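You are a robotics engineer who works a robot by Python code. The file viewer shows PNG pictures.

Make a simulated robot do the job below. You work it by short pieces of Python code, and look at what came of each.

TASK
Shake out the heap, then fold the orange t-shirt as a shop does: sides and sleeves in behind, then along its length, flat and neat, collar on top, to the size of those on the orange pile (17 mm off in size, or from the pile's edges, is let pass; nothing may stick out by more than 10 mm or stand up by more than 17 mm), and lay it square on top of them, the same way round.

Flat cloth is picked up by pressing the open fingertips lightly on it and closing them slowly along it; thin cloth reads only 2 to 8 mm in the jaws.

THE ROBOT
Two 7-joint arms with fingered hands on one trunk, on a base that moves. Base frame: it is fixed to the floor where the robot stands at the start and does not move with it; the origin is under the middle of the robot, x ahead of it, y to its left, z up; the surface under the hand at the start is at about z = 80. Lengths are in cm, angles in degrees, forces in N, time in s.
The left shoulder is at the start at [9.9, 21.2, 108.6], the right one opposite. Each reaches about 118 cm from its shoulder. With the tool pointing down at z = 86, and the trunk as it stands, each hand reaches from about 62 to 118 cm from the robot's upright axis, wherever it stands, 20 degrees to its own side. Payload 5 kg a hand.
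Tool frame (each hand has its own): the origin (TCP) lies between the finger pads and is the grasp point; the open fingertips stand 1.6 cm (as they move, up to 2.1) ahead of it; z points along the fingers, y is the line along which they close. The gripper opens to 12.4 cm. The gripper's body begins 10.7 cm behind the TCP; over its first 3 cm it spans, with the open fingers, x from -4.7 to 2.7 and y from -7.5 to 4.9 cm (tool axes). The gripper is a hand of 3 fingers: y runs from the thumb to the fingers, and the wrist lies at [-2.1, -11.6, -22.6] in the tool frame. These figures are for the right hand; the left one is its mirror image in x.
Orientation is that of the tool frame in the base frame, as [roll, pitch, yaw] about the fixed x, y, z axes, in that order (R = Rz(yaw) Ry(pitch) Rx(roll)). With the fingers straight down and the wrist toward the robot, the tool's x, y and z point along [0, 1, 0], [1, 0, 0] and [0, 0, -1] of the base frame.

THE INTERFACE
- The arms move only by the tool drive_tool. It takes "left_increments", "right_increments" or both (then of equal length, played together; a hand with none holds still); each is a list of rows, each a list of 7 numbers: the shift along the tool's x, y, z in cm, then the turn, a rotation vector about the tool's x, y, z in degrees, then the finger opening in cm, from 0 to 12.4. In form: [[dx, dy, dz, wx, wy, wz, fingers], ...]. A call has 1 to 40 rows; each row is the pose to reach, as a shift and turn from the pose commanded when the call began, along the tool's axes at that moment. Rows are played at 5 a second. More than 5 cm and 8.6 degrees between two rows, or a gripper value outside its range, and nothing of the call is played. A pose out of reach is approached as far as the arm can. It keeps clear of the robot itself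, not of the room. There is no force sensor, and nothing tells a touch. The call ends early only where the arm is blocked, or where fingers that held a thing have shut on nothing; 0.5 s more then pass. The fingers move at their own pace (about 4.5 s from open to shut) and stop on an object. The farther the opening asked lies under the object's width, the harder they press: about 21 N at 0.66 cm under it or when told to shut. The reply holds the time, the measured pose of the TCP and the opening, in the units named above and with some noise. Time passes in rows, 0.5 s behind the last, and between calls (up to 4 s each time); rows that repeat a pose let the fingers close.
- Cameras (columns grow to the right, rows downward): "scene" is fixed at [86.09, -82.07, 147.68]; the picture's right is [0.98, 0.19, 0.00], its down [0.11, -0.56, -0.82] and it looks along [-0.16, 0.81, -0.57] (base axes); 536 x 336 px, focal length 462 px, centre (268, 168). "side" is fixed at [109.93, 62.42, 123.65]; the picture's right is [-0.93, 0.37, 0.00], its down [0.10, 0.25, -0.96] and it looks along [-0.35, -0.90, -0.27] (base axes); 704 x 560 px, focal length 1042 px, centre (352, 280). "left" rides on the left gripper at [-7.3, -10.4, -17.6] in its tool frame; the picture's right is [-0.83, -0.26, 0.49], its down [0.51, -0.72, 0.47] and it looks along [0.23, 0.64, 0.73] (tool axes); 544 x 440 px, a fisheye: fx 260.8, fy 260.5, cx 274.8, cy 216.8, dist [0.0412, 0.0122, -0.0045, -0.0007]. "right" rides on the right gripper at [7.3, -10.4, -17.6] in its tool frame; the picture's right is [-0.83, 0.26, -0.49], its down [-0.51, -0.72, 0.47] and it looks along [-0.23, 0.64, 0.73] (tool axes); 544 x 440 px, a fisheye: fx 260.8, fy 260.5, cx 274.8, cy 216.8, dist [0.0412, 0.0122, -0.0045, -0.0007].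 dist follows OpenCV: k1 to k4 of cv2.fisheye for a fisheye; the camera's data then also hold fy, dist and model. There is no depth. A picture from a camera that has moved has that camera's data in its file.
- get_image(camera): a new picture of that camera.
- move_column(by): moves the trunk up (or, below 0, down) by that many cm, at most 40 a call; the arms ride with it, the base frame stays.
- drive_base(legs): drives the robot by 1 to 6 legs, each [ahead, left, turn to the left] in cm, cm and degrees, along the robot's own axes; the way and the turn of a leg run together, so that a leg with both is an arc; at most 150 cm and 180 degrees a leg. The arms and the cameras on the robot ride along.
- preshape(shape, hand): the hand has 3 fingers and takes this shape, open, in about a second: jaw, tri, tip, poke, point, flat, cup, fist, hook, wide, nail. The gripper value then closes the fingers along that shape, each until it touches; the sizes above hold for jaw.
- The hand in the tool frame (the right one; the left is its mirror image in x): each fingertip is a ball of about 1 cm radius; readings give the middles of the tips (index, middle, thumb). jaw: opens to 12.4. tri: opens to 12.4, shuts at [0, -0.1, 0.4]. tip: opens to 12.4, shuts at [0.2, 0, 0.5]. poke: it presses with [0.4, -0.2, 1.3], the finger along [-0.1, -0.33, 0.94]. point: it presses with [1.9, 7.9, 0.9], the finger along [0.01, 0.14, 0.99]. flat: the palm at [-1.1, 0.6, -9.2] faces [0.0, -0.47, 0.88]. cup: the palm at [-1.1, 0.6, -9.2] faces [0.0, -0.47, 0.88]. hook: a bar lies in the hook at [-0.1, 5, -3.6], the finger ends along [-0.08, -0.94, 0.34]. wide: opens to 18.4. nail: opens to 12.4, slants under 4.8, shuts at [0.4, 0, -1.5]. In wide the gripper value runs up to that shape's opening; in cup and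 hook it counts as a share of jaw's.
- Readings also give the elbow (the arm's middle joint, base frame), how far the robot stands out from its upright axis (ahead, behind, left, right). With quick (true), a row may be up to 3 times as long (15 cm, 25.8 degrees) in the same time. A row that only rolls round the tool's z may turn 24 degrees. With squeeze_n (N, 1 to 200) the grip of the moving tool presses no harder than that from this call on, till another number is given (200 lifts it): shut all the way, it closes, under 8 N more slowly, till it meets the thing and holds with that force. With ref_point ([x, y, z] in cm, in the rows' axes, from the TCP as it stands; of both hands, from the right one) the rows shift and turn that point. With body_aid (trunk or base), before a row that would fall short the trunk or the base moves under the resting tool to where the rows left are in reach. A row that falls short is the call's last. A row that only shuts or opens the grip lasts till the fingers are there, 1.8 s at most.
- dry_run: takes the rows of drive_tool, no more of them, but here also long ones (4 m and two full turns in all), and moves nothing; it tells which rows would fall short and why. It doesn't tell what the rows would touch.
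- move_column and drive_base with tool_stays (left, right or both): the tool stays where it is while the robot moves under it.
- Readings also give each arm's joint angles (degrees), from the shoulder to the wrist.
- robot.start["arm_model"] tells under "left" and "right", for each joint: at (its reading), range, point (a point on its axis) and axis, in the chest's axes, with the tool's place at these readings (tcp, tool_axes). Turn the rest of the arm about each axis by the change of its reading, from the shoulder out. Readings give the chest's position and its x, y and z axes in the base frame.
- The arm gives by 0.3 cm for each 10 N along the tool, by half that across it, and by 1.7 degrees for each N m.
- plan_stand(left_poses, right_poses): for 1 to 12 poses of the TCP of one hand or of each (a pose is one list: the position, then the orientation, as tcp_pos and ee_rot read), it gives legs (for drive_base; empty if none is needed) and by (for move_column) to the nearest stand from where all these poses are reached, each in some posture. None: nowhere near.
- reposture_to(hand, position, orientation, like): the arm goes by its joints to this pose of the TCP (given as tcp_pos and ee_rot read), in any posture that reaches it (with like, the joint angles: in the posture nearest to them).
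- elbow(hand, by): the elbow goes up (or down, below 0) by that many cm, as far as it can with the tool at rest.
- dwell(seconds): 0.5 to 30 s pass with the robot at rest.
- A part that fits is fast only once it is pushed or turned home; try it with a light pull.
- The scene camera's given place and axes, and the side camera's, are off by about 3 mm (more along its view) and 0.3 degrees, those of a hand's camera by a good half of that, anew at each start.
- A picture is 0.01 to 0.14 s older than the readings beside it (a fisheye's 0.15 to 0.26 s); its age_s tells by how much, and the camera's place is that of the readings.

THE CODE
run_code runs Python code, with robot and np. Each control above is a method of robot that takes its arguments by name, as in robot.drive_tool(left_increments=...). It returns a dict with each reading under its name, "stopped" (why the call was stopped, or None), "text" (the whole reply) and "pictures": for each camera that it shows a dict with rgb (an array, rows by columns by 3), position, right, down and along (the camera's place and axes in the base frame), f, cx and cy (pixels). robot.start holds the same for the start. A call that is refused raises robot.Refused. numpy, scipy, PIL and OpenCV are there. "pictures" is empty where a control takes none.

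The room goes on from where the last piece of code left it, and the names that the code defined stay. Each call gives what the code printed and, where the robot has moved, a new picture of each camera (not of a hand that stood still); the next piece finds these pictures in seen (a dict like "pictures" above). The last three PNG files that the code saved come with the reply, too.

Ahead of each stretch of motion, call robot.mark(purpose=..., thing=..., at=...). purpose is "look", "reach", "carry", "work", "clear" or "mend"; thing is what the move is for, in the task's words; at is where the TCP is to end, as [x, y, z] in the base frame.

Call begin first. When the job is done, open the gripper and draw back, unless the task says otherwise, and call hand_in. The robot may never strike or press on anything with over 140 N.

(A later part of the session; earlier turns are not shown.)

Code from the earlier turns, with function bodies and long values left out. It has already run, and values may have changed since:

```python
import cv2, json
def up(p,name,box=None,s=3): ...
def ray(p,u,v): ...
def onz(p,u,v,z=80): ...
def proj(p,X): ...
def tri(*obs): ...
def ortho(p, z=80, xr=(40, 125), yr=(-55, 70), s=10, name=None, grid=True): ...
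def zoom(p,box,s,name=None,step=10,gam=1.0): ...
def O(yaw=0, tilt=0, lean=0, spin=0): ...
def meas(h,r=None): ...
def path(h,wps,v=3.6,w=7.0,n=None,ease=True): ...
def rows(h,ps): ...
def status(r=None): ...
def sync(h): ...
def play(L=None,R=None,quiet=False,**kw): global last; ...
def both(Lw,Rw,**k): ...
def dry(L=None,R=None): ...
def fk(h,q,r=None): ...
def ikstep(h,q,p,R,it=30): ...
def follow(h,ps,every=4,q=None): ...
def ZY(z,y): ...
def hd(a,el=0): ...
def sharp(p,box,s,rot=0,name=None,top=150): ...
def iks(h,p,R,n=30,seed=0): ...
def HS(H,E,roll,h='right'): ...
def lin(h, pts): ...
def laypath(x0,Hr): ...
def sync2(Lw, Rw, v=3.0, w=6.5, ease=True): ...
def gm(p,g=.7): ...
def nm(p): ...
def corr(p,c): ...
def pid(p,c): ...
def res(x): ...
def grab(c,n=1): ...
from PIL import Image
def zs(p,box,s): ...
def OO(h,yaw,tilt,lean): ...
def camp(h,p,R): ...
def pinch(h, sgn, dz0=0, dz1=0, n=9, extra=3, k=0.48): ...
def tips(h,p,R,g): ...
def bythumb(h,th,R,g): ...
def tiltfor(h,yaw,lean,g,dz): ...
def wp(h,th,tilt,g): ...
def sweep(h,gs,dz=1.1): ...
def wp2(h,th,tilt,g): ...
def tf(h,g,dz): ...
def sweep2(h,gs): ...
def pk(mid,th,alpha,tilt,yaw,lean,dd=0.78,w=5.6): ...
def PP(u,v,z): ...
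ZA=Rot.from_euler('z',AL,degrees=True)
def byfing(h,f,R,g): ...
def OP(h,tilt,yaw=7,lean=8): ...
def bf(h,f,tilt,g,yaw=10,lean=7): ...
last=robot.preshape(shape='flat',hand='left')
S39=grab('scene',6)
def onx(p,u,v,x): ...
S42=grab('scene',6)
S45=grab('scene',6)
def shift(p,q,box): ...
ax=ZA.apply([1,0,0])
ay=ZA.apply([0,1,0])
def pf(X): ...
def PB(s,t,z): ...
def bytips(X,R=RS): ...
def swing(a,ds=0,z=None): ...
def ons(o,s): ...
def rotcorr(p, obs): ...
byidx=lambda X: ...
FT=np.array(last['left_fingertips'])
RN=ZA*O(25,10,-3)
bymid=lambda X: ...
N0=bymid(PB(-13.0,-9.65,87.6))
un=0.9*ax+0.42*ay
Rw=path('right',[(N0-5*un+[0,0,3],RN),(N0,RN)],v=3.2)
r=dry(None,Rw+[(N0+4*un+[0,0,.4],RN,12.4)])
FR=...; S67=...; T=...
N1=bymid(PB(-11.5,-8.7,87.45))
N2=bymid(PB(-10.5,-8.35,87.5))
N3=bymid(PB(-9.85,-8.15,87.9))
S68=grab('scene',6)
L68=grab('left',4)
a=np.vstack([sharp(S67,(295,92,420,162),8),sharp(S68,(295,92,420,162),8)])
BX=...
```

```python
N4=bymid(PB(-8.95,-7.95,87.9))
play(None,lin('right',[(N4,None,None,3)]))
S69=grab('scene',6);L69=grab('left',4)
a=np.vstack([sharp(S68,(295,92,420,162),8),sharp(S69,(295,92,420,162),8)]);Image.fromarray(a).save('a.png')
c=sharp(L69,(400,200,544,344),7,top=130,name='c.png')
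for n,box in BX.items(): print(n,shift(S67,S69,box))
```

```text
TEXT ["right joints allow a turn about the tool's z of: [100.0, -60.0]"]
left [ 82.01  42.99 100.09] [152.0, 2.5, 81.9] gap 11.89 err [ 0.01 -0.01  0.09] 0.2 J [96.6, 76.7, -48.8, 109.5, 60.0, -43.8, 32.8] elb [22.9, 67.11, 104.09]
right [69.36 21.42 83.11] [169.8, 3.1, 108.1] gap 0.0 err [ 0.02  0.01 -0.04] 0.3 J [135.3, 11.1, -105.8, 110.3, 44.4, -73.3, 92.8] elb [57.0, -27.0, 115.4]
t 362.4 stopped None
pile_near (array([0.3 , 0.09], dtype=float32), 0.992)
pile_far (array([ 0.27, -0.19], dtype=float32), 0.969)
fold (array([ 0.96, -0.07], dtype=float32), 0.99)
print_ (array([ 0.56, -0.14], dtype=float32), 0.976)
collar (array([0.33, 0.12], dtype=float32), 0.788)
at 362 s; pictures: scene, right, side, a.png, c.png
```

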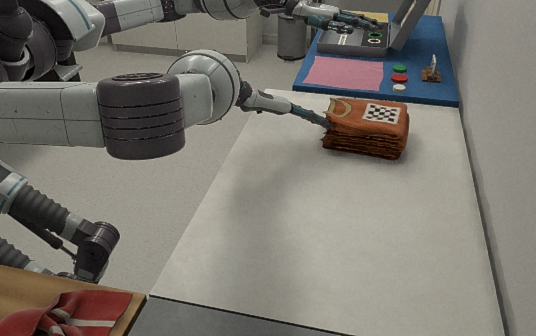

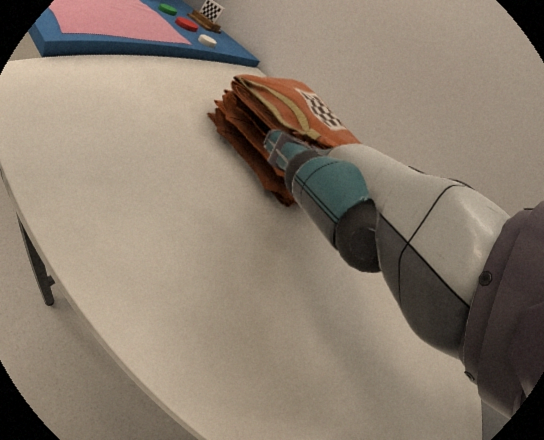

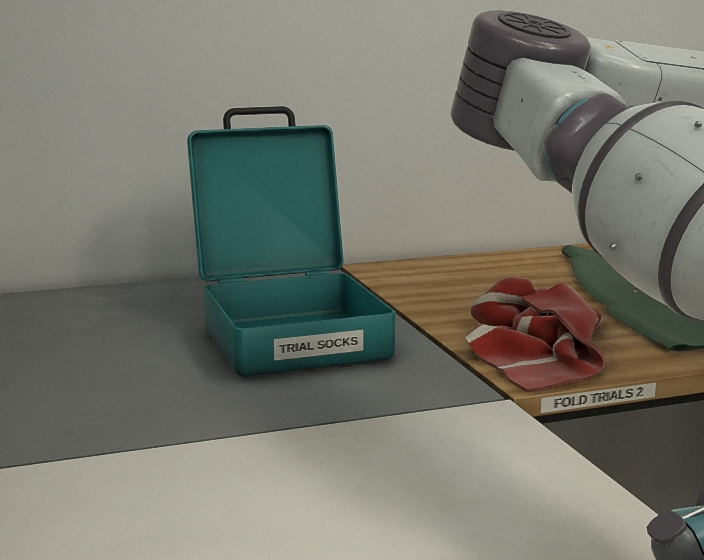

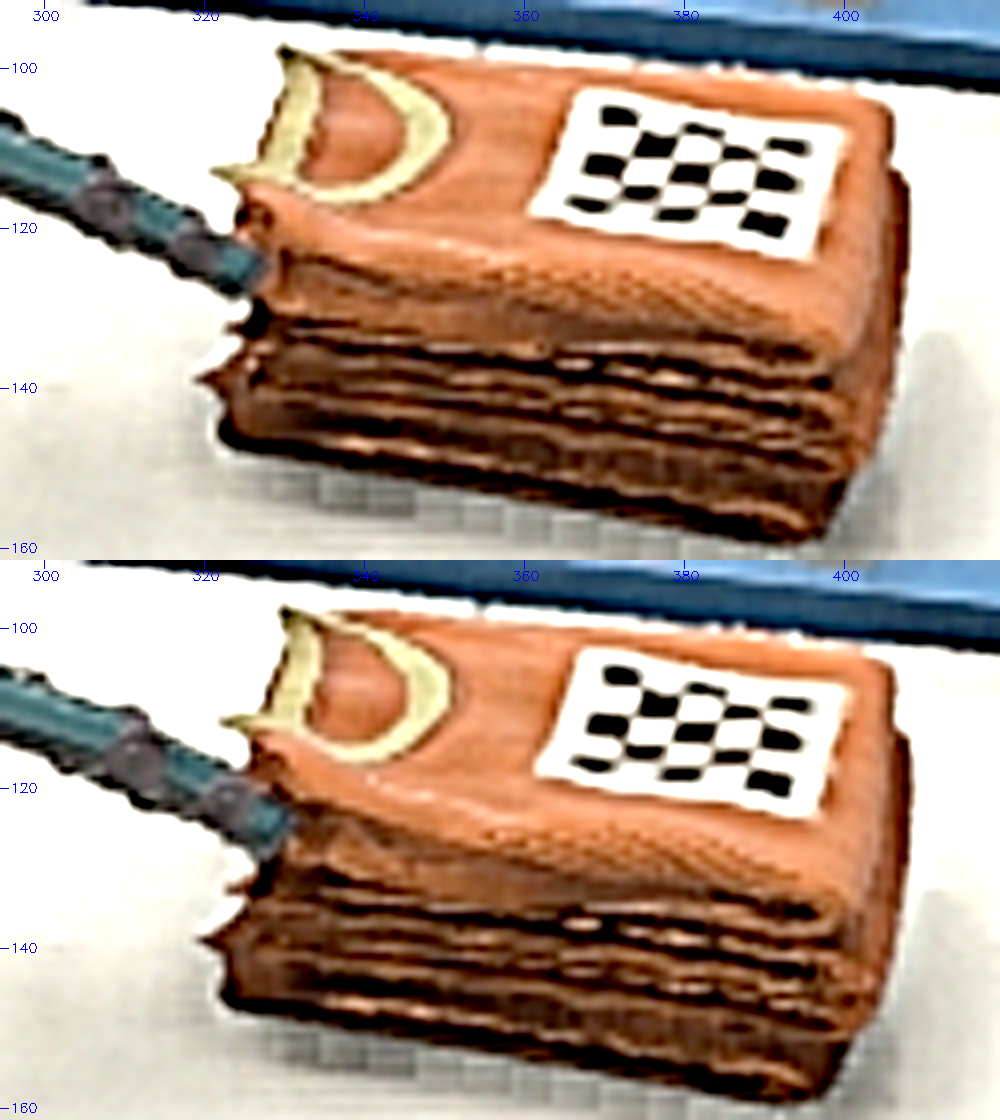

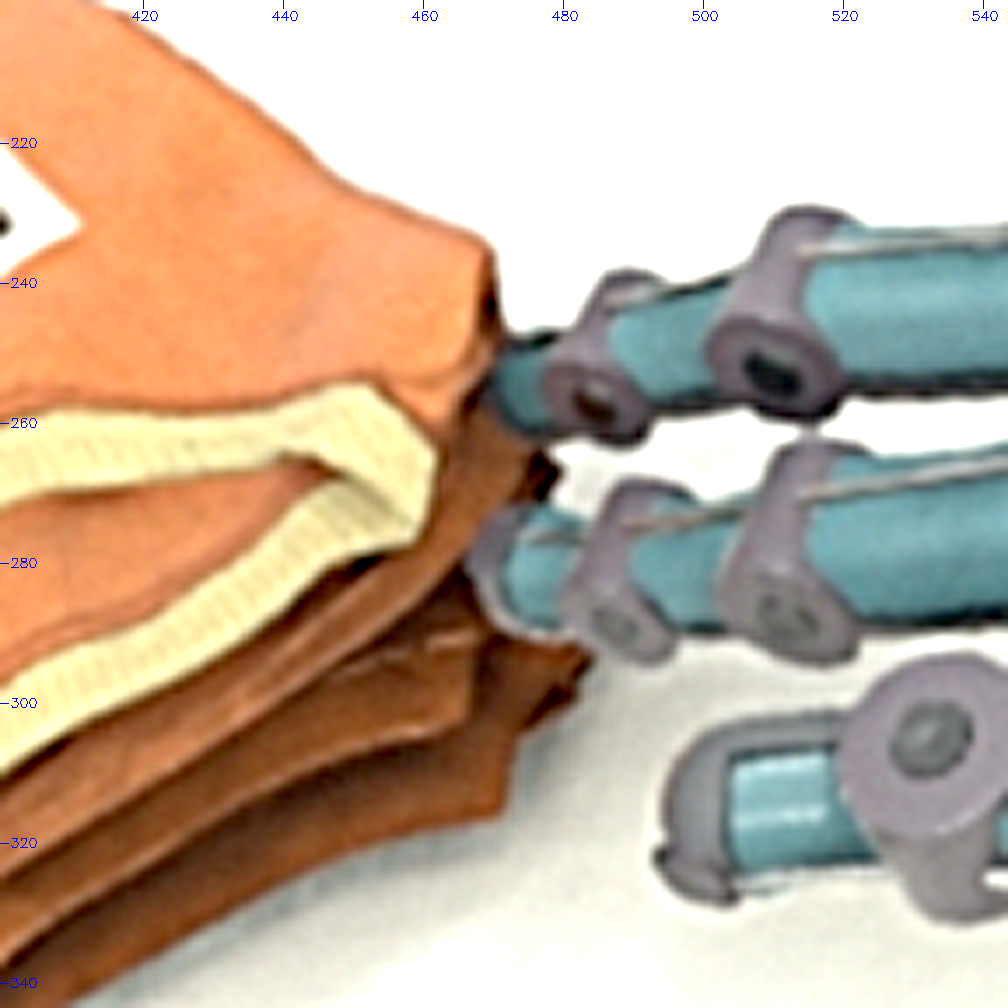

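```python
N5=bymid(PB(-14.5,-10.2,89.0))
robot.mark(purpose='clear',thing='orange t-shirt: hem corner',at=list(np.round(N5,1)))
play(None,lin('right',[(bymid(PB(-9.6,-8.2,88.05)),None,None,1),(bymid(PB(-12,-9.1,88.2)),None,None,2),(N5,None,None,2)]))
S70=grab('scene',8);L70=grab('left',5);R70=grab('right',4)
a=np.vstack([sharp(S67,(295,92,420,162),8),sharp(S70,(295,92,420,162),8)]);Image.fromarray(a).save('a.png')
c=sharp(L70,(400,200,544,344),7,top=130,name='c.png')
b=sharp(R70,(210,55,380,190),6,top=130,name='b.png')
for n,box in BX.items(): print(n,shift(S67,S70,box))
```

```text
TEXT ["right joints allow a turn about the tool's z of: [90.0, -60.0]"]
left [ 81.98  43.05 100.01] [152.1, 2.5, 81.9] gap 11.89 err [-0.02  0.05  0.01] 0.3 J [98.3, 77.1, -50.6, 109.6, 60.3, -43.5, 33.0] elb [22.8, 67.19, 104.3]
right [63.64 19.81 84.18] [169.9, 3.1, 108.1] gap 0.0 err [ 0.07  0.01 -0.07] 0.2 J [137.2, 12.3, -105.3, 119.0, 44.9, -78.5, 97.7] elb [56.7, -27.89, 116.7]
t 363.9 stopped None
pile_near (array([0.29, 0.09], dtype=float32), 0.994)
pile_far (array([ 0.27, -0.17], dtype=float32), 0.969)
fold (array([ 1.  , -0.08], dtype=float32), 0.99)
print_ (array([ 0.57, -0.12], dtype=float32), 0.98)
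collar (array([0.32, 0.1 ], dtype=float32), 0.886)
at 364 s; pictures: scene, right, side, a.png, c.png, b.png
```

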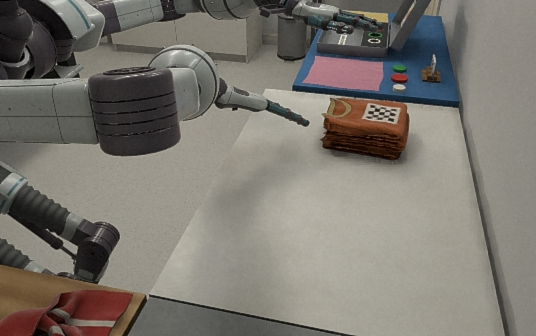

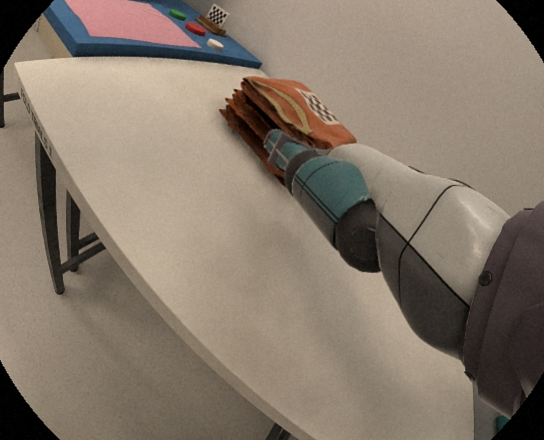

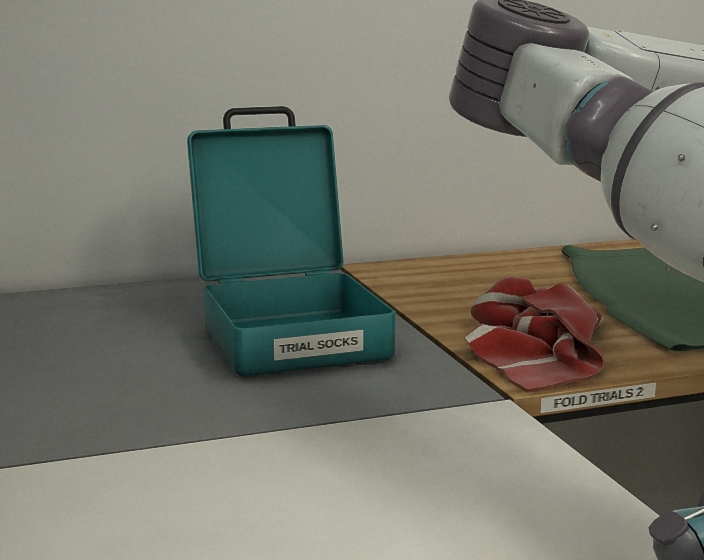

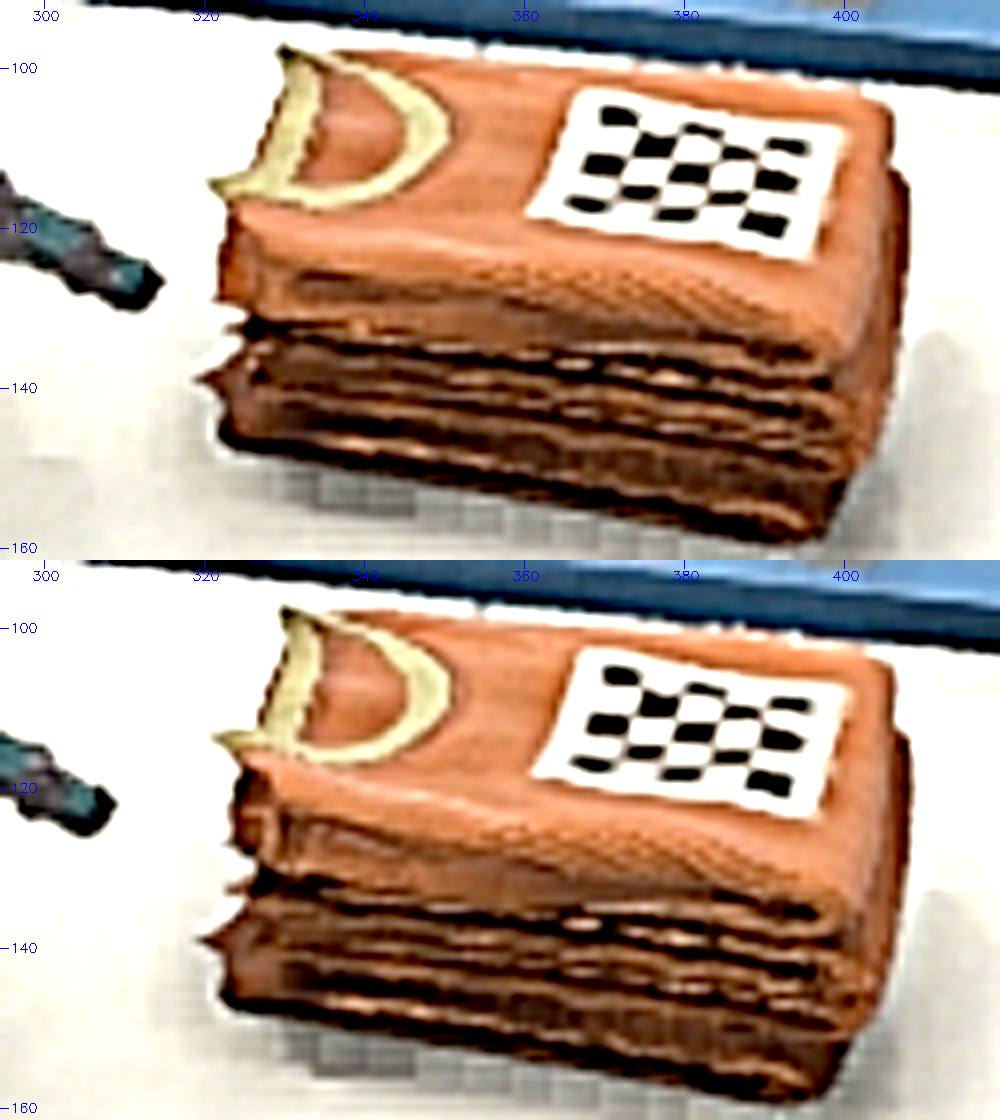

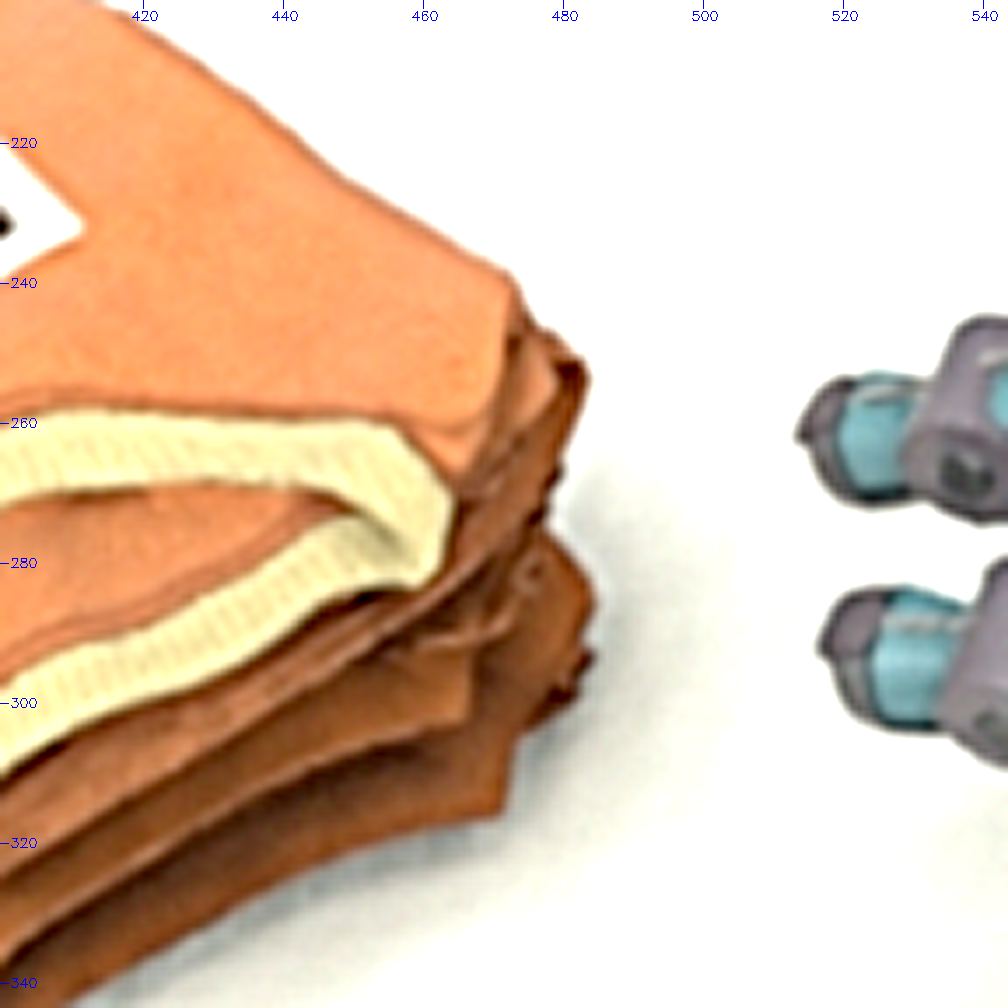

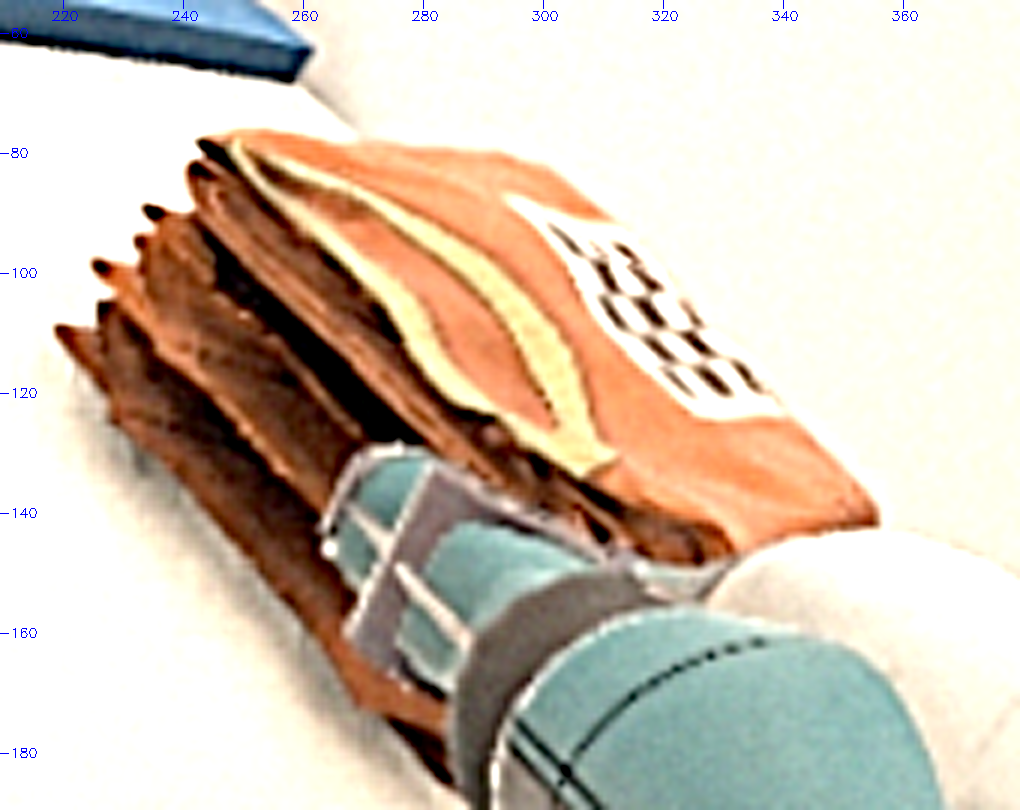

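```python
a=sharp(S70,(312,104,346,142),26,name='a.png')
b=sharp(S70,(380,98,416,164),16,name='b.png')
c=sharp(L70,(440,228,500,298),14,top=130,name='c.png')
```

```text
at 364 s; pictures: a.png, b.png, c.png
```

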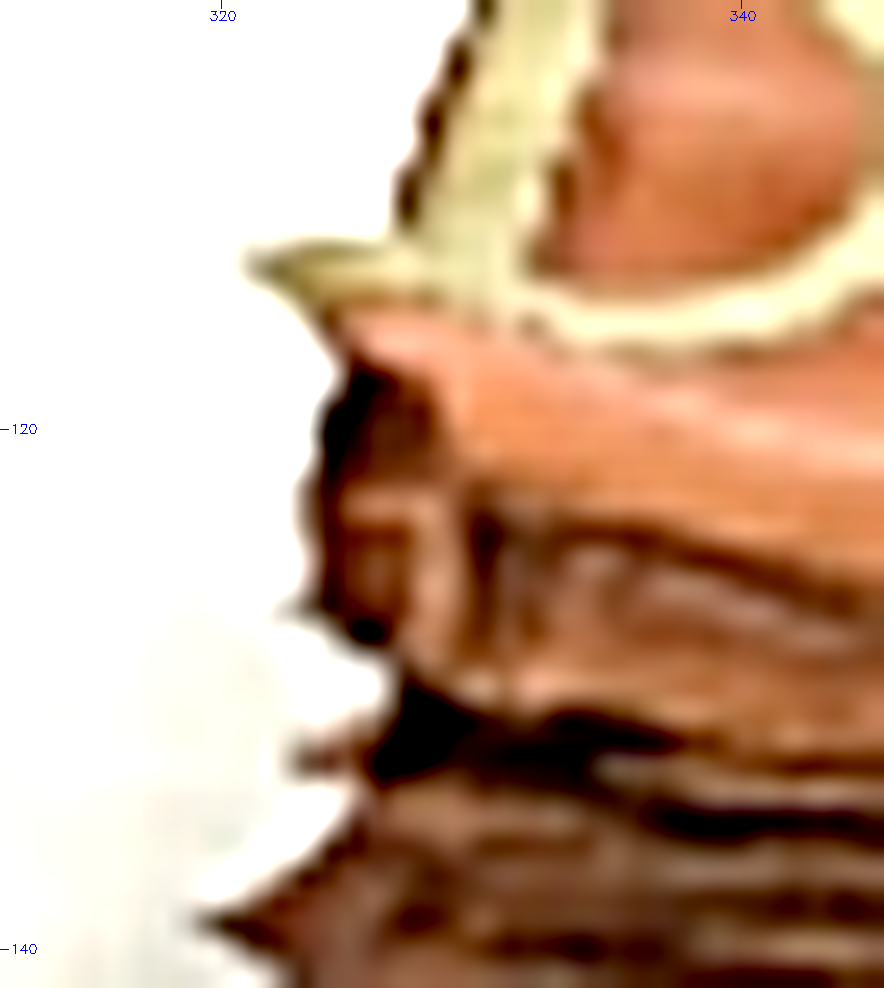

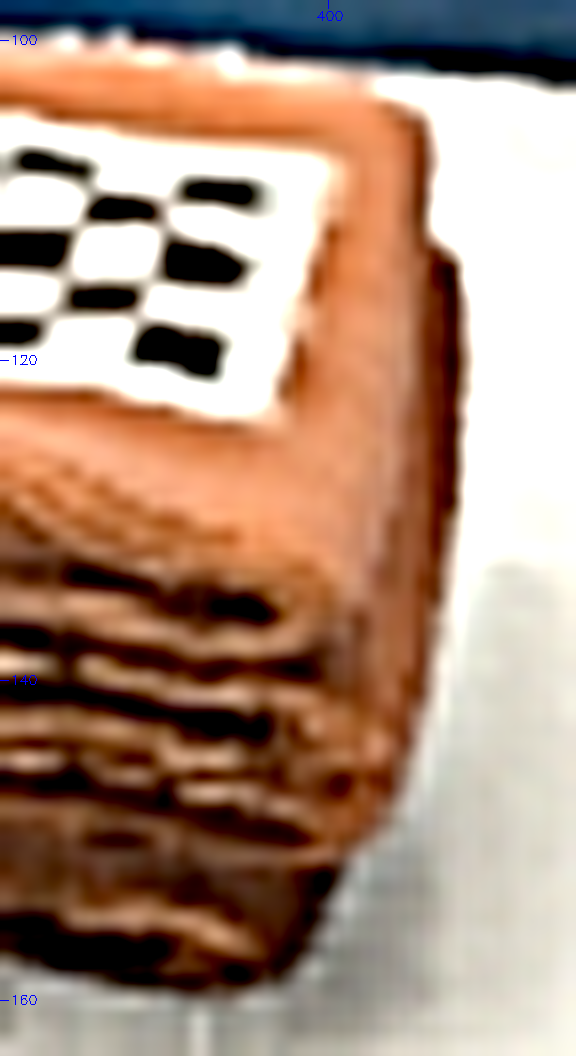

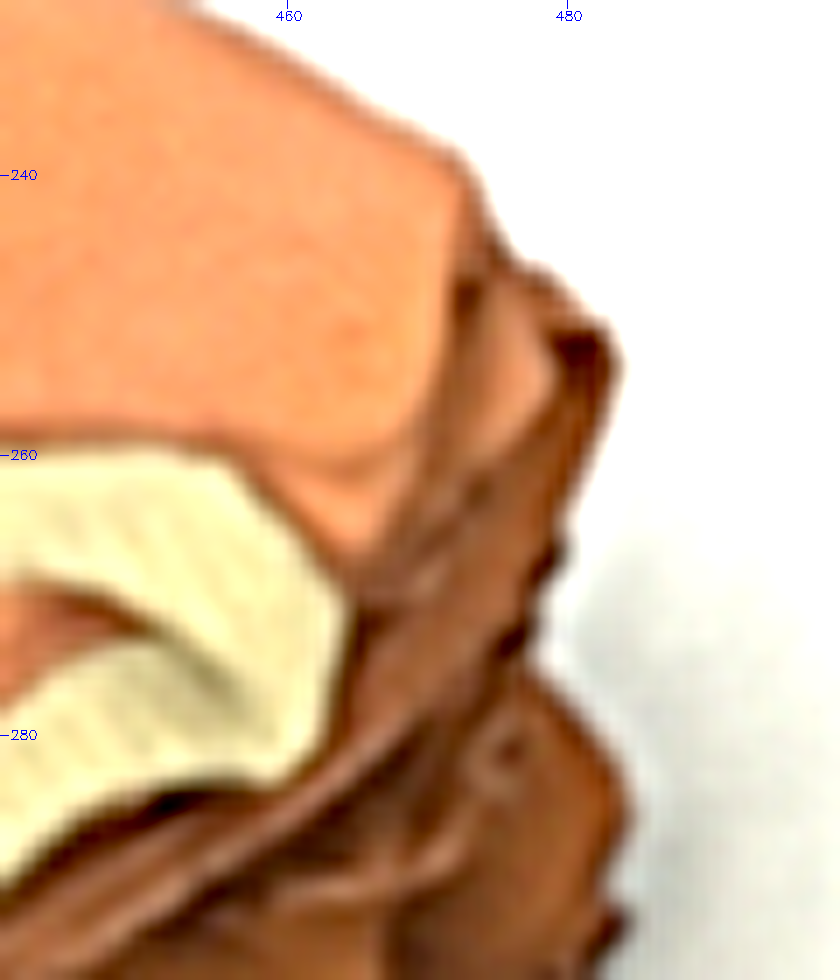

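```python
Sa=zs(S70,(312,104),26);Sb=zs(S70,(380,98),16);Lc=zs(L70,(440,228),14);Rb=zs(R70,(210,55),6)
pts={'hemR':[Lc(618,350),Sa(335,505)],'hemR b':[Lc(618,350),Sa(310,605)],'hemR c':[Lc(618,350),Sa(370,640)],
'collarR':[Lc(280,780),Sa(248,265),Rb(588,476)],
'shoulder seam':[Lc(355,560),Sa(345,335)],
'shoulderR':[Lc(465,160),Sa(470,470)],'shoulderR low':[Lc(505,255),Sa(480,500)]}
for k,o in pts.items():
    X,e=tri(*o);print(k,e,pf(X))
# far edges from the scene camera, at the likely heights
for k,o,z in(('packet far R',Sb(338,600),87.7),('packet far mid',Sb(405,420),88.0),('packet far L',Sb(432,170),88.2),
 ('pile3 far L',Sb(460,280),85.5),('pile3 far R',Sb(350,720),85.3),('pile2 far R',Sb(400,790),83.3),('pile1 far R',Sb(315,930),81.2),('pile far mid',Sb(455,520),83.3)):
    print(k,pf(onz(*o,z)))
```

```text
hemR [0.12, 0.12] [-9.97 -8.14 88.65]
hemR b [0.21, 0.21] [-9.78 -8.59 87.94]
hemR c [0.02, 0.02] [-9.28 -8.75 87.61]
collarR [0.6, 0.33, 0.69] [-11.57  -4.27  88.8 ]
shoulder seam [0.12, 0.12] [-10.49  -5.18  88.95]
shoulderR [0.13, 0.13] [-8.43 -8.17 89.45]
shoulderR low [0.18, 0.18] [-8.59 -8.04 88.84]
packet far R [ 9.56 -6.68 87.7 ]
packet far mid [10.18 -0.97 88.  ]
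packet far L [10.03  7.84 88.2 ]
pile3 far L [10.88  9.17 85.5 ]
pile3 far R [10.1  -6.23 85.3 ]
pile2 far R [11.12 -4.79 83.3 ]
pile1 far R [10.19 -6.1  81.2 ]
pile far mid [11.44  4.5  83.3 ]
at 364 s; pictures: none, as the robot has not moved
```

```python
robot.mark(purpose='clear',thing='orange t-shirt',at=[70,2,98])
Rw=path('right',[((63,13,91),O(20,10,-1)),((70,2,98),O(22,10,0))],v=3.4)
r=dry(None,Rw)
if 'every row is in reach' in r['text']:
    play(None,Rw)
    S71=grab('scene',8);L71=grab('left',5);R71=grab('right',6)
    uv=proj(R71,PB(0,0,86));u0,v0=int(uv[0])-85,int(uv[1])-55;print(u0,v0)
    b=sharp(R71,(u0,v0,u0+160,v0+135),7,name='b.png')
    c=sharp(L71,(310,185,500,370),6,name='c.png',top=130)
    a=sharp(S71,(305,85,425,170),8,name='a.png')
```

```text
every row is in reach
right fingertips at the last pose, as now bent (base frame): [[79.5, 7.6, 102.5], [82.1, 5.3, 102.6], [73.4, 8.9, 104.9]]
TEXT ["right joints allow a turn about the tool's z of: [110.0, -220.0]"]
left [ 81.96  43.02 100.01] [152.0, 2.5, 81.9] gap 11.89 err [-0.04  0.02  0.01] 0.2 J [98.2, 77.1, -50.6, 109.6, 60.2, -43.4, 33.1] elb [22.8, 67.19, 104.3]
right [69.99  2.03 97.97] [170.1, -0.1, 111.7] gap 0.0 err [-0.01  0.03 -0.03] 0.3 J [146.9, 39.3, -100.2, 123.3, 60.4, -64.2, 73.1] elb [46.91, -48.69, 121.8]
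t 366.4 stopped None
104 72
at 366 s; pictures: scene, right, side, b.png, c.png, a.png
```

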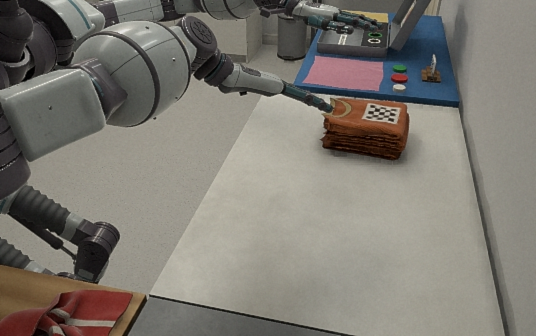

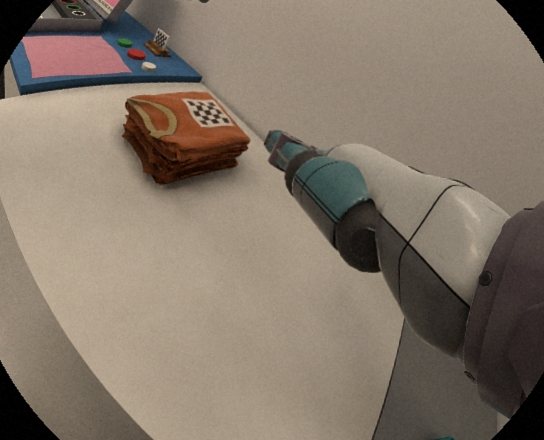

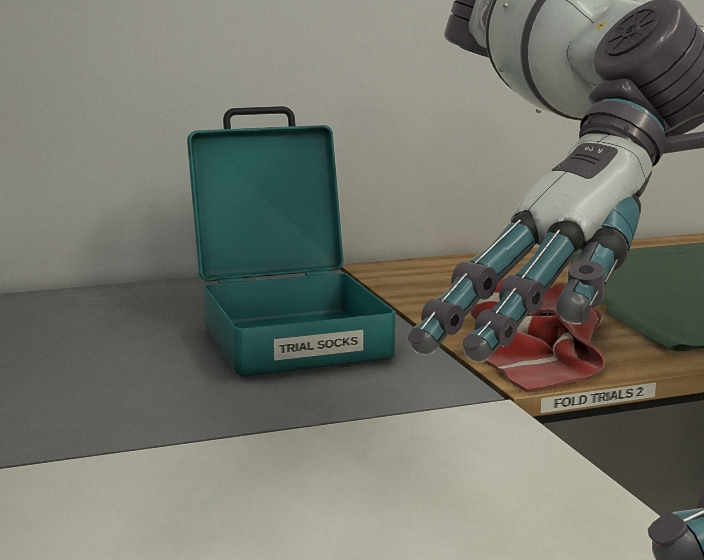

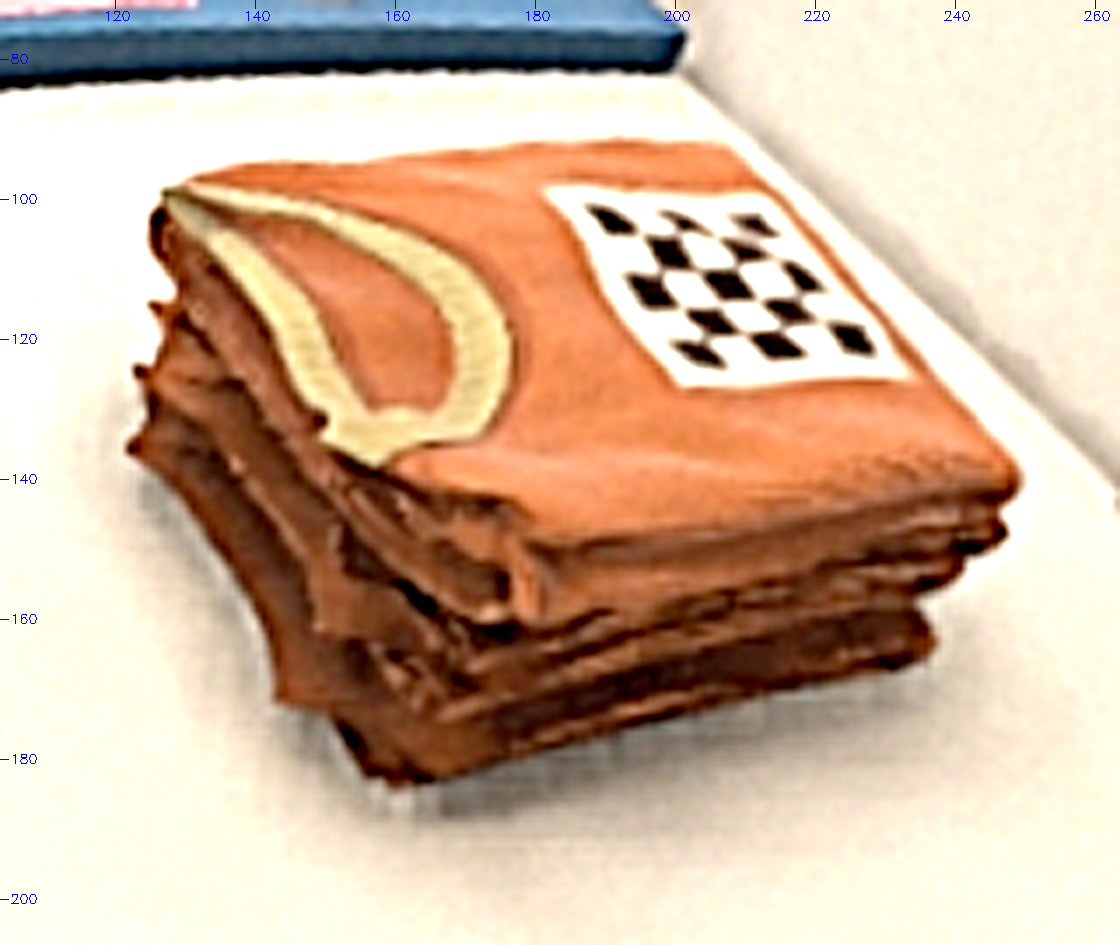

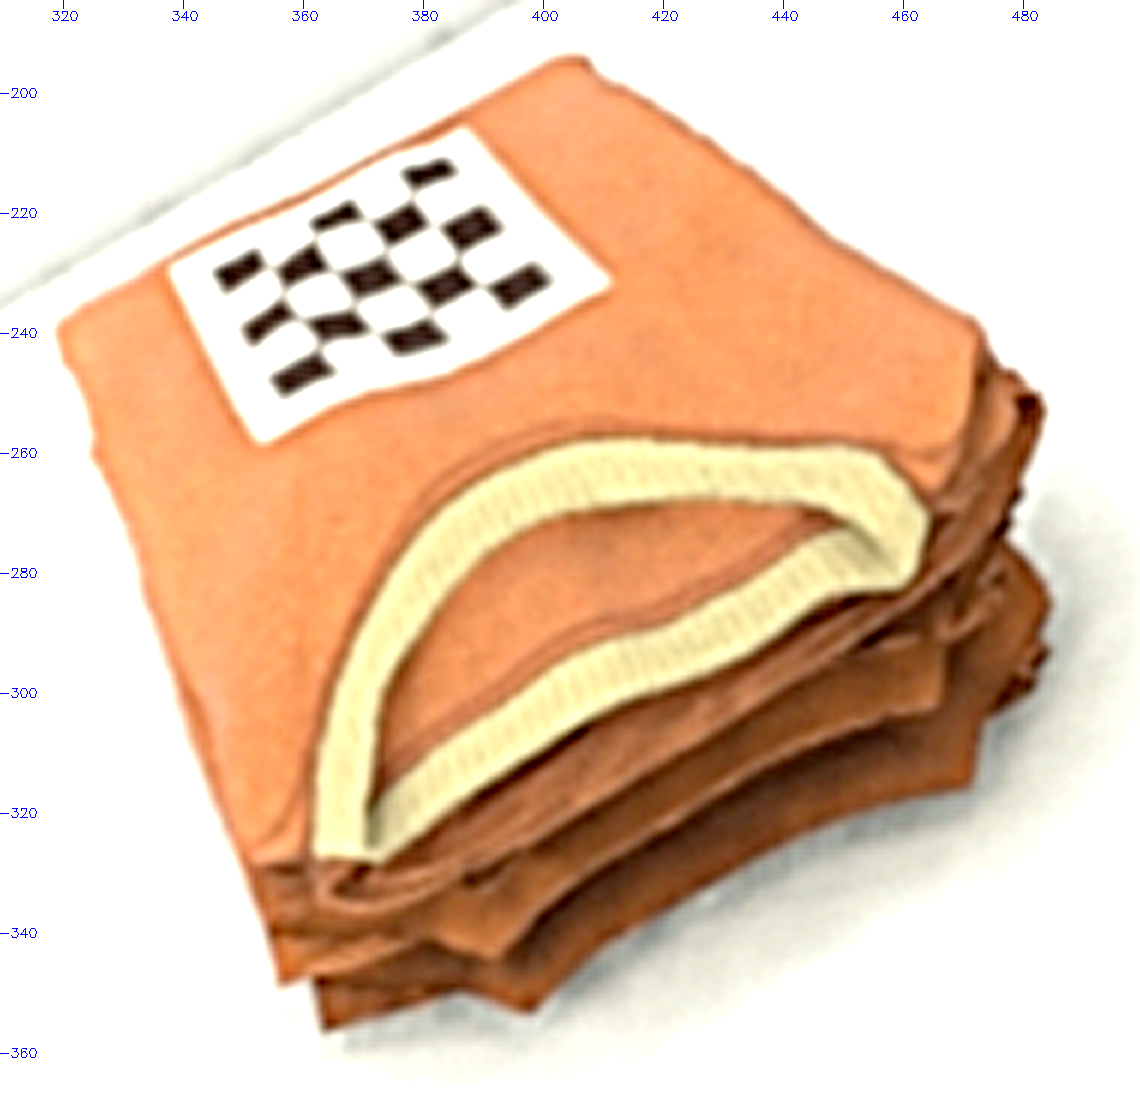

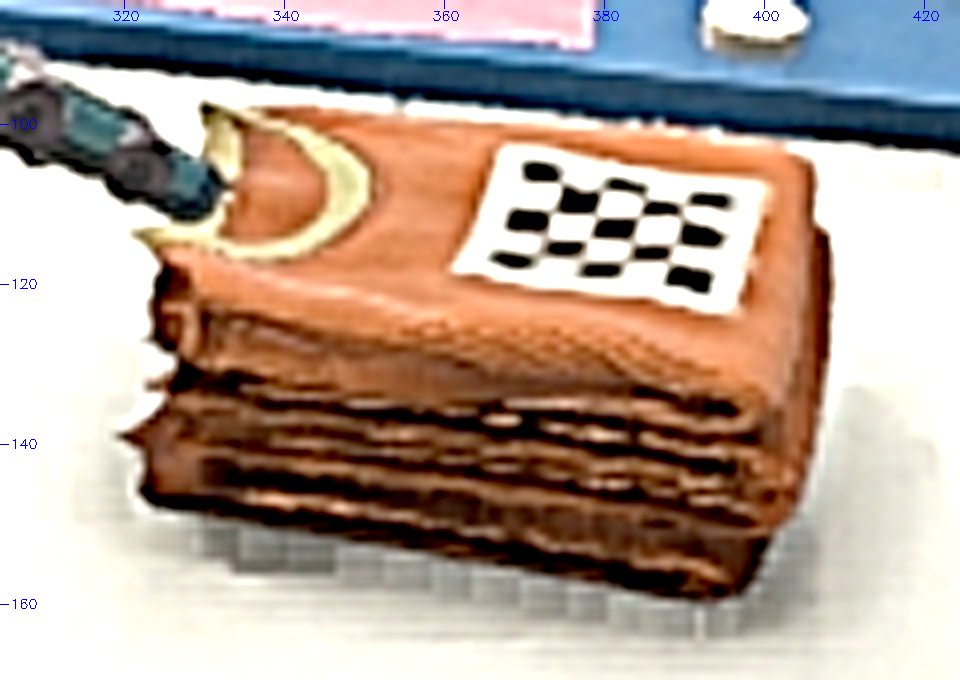

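```python
Lc=zs(L71,(310,185),6);Sa=zs(S71,(305,85),8);Rb0=zs(R71,(104,72),7)
pts={'hemR corner':[Lc(1040,402),Rb0(513,608),Sa(185,348)],
'hem next':[Lc(1005,505),Rb0(440,598)],
'collarR':[Lc(905,588),Rb0(318,438),Sa(134,234)],
'collarRbase':[Lc(930,520),Rb0(378,467)],
'shoulderR':[Lc(975,328),Rb0(525,520),Sa(203,297)],
'collarL':[Lc(378,864),Rb0(162,192),Sa(203,103)],
'pile1 tipR':[Lc(970,783),Rb0(277,700),Sa(120,436)],
'pile1 tipL':[Lc(530,1012),Rb0(127,452)],
'print nearL':[Lc(262,446),Rb0(544,187),Sa(503,143)],
'print nearR':[Lc(615,285),Rb0(680,388),Sa(450,271)],
'print farR':[Lc(466,124),Rb0(915,377),Sa(738,314)],
'print farL':[Lc(168,266),Rb0(780,195),Sa(771,182)],
'foldR':[Lc(580,55),Rb0(1020,482),Sa(770,398)],
'foldL':[Lc(58,325),Rb0(735,148),Sa(811,165)],
}
F={}
for k,o in pts.items():
    X,e=tri(*o);F[k]=pf(X);print(k,np.round(X,1),e,pf(X))
a_,b_=F['shoulderR'][:2],F['collarRbase'][:2];d=(b_-a_)/np.linalg.norm(b_-a_)
for k in('hemR corner','hem next'):
    w=F[k][:2]-a_;print(k,'beyond the shoulder line',round(d[0]*w[1]-d[1]*w[0],2))
b=sharp(R71,(145,128,195,172),20,name='b.png')
# whole room against the start
S0=robot.start['pictures']['scene']['rgb'];Image.fromarray(np.vstack([cv2.resize(S0,None,fx=2,fy=2),cv2.resize(S71['rgb'],None,fx=2,fy=2)])).save('a.png')
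```

```text
hemR corner [81.5 23.3 87.6] [0.14, 0.13, 0.19] [-9.01 -8.69 87.63]
hem next [80.7 24.9 86.8] [0.02, 0.02] [-9.95 -7.16 86.77]
collarR [79.3 28.6 88.8] [0.12, 0.09, 0.14] [-11.78  -3.7   88.84]
collarRbase [79.9 27.3 88.9] [0.0, 0.0] [-11.01  -4.92  88.94]
shoulderR [82.  24.  89.4] [0.32, 0.34, 0.21] [-8.59 -7.88 89.4 ]
collarL [80.8 38.4 88.9] [0.19, 0.02, 0.18] [-11.41   6.27  88.94]
pile1 tipR [79.4 27.5 81.6] [0.08, 0.1, 0.1] [-11.53  -4.73  81.59]
pile1 tipL [80.8 37.2 81.6] [0.04, 0.04] [-11.25   5.05  81.61]
print nearL [91.4 35.8 89.7] [0.09, 0.05, 0.1] [-0.59  4.83 89.71]
print nearR [89.8 27.4 89.1] [0.06, 0.08, 0.07] [-1.18 -3.67 89.13]
print farR [98.9 26.1 89.1] [0.18, 0.25, 0.23] [ 7.95 -3.94 89.1 ]
print farL [100.4  34.7  89.6] [0.11, 0.14, 0.14] [ 8.5   4.75 89.6 ]
foldR [99.7 21.8 88.4] [0.21, 0.26, 0.32] [ 9.29 -8.07 88.45]
foldL [102.   38.1  88.9] [0.06, 0.07, 0.02] [ 9.72  8.31 88.87]
hemR corner beyond the shoulder line 0.84
hem next beyond the shoulder line 0.6
at 366 s; pictures: b.png, a.png
```

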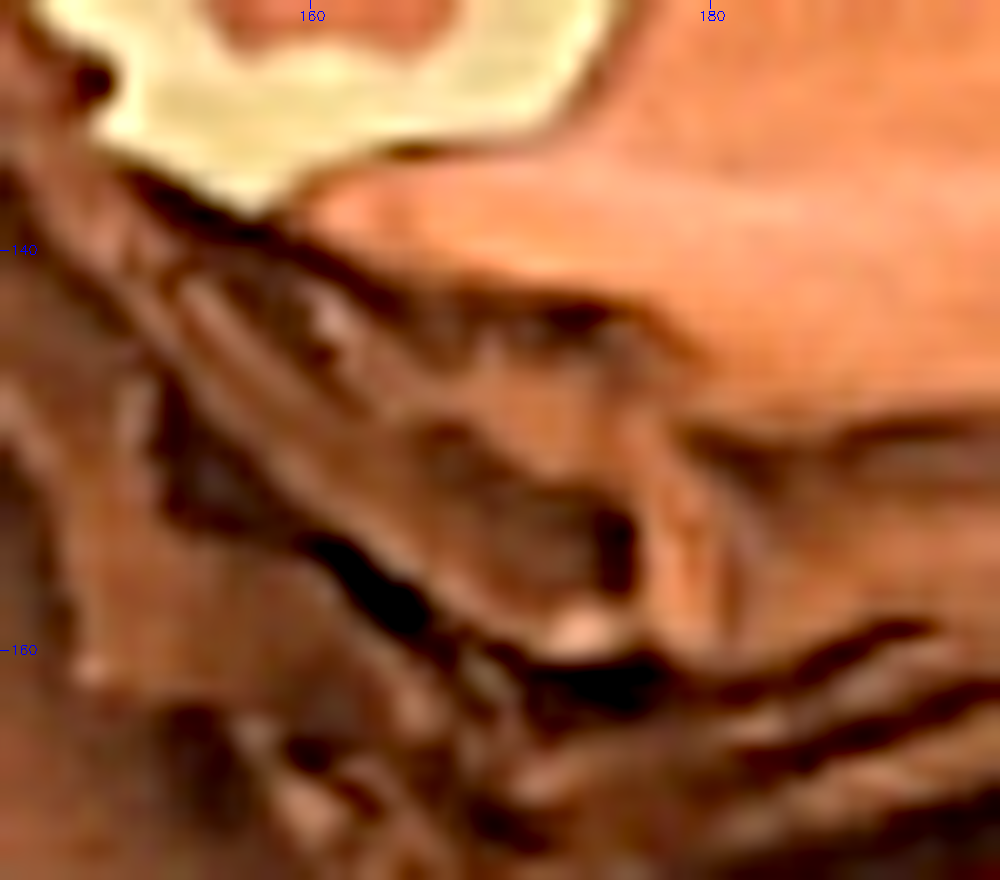

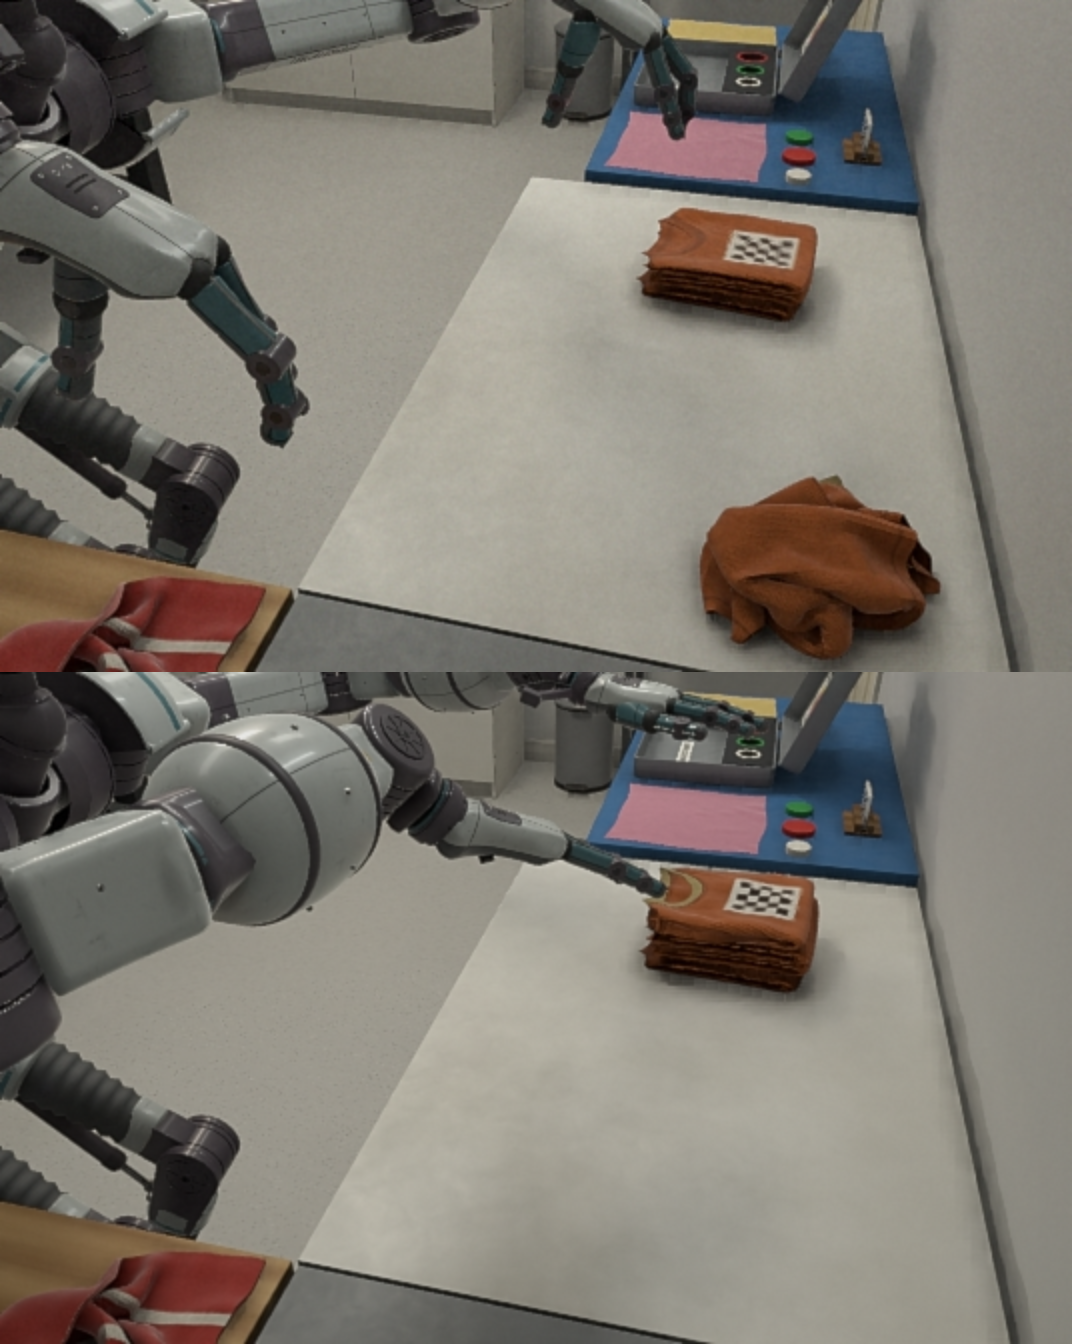

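```python
robot.mark(purpose='clear',thing='orange t-shirt',at=[74,46,106])
play(path('left',[((74,46,106),)],v=3.4))
for h in('left','right'):
    q=robot.preshape(shape='jaw',hand=h);print(h,q['stopped'],q[h+'_finger_gap'])
S72=grab('scene',8);R72=grab('right',5)
for n,box in dict(pile_far=(385,145,408,165),fold=(385,122,402,138),print_=(365,108,398,124)).items(): print(n,shift(S70,S72,box))
a=np.vstack([sharp(S70,(305,92,420,162),8),sharp(S72,(305,92,420,162),8)]);Image.fromarray(a).save('a.png')
b=sharp(R72,(104,72,264,207),7,name='b.png')
```

```text
TEXT ["left joints allow a turn about the tool's z of: [190.0, -140.0]"]
left [ 73.93  45.99 106.  ] [152.0, 2.4, 81.8] gap 11.89 err [-0.07 -0.01  0.  ] 0.4 J [98.7, 88.5, -46.7, 116.5, 70.8, -43.6, 30.3] elb [14.5, 68.9, 109.0]
right [69.98  1.98 97.97] [170.0, -0.1, 111.7] gap 0.0 err [-0.02 -0.02 -0.03] 0.3 J [146.8, 39.4, -100.2, 123.3, 60.4, -64.2, 73.1] elb [46.8, -48.81, 121.81]
t 367.9 stopped None
left None 11.97
right None 11.8
pile_far (array([ 0.03, -0.02], dtype=float32), 0.999)
fold (array([-0.  , -0.02], dtype=float32), 0.999)
print_ (array([ 0., -0.], dtype=float32), 0.999)
at 370 s; pictures: scene, right, left, side, a.png, b.png
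```

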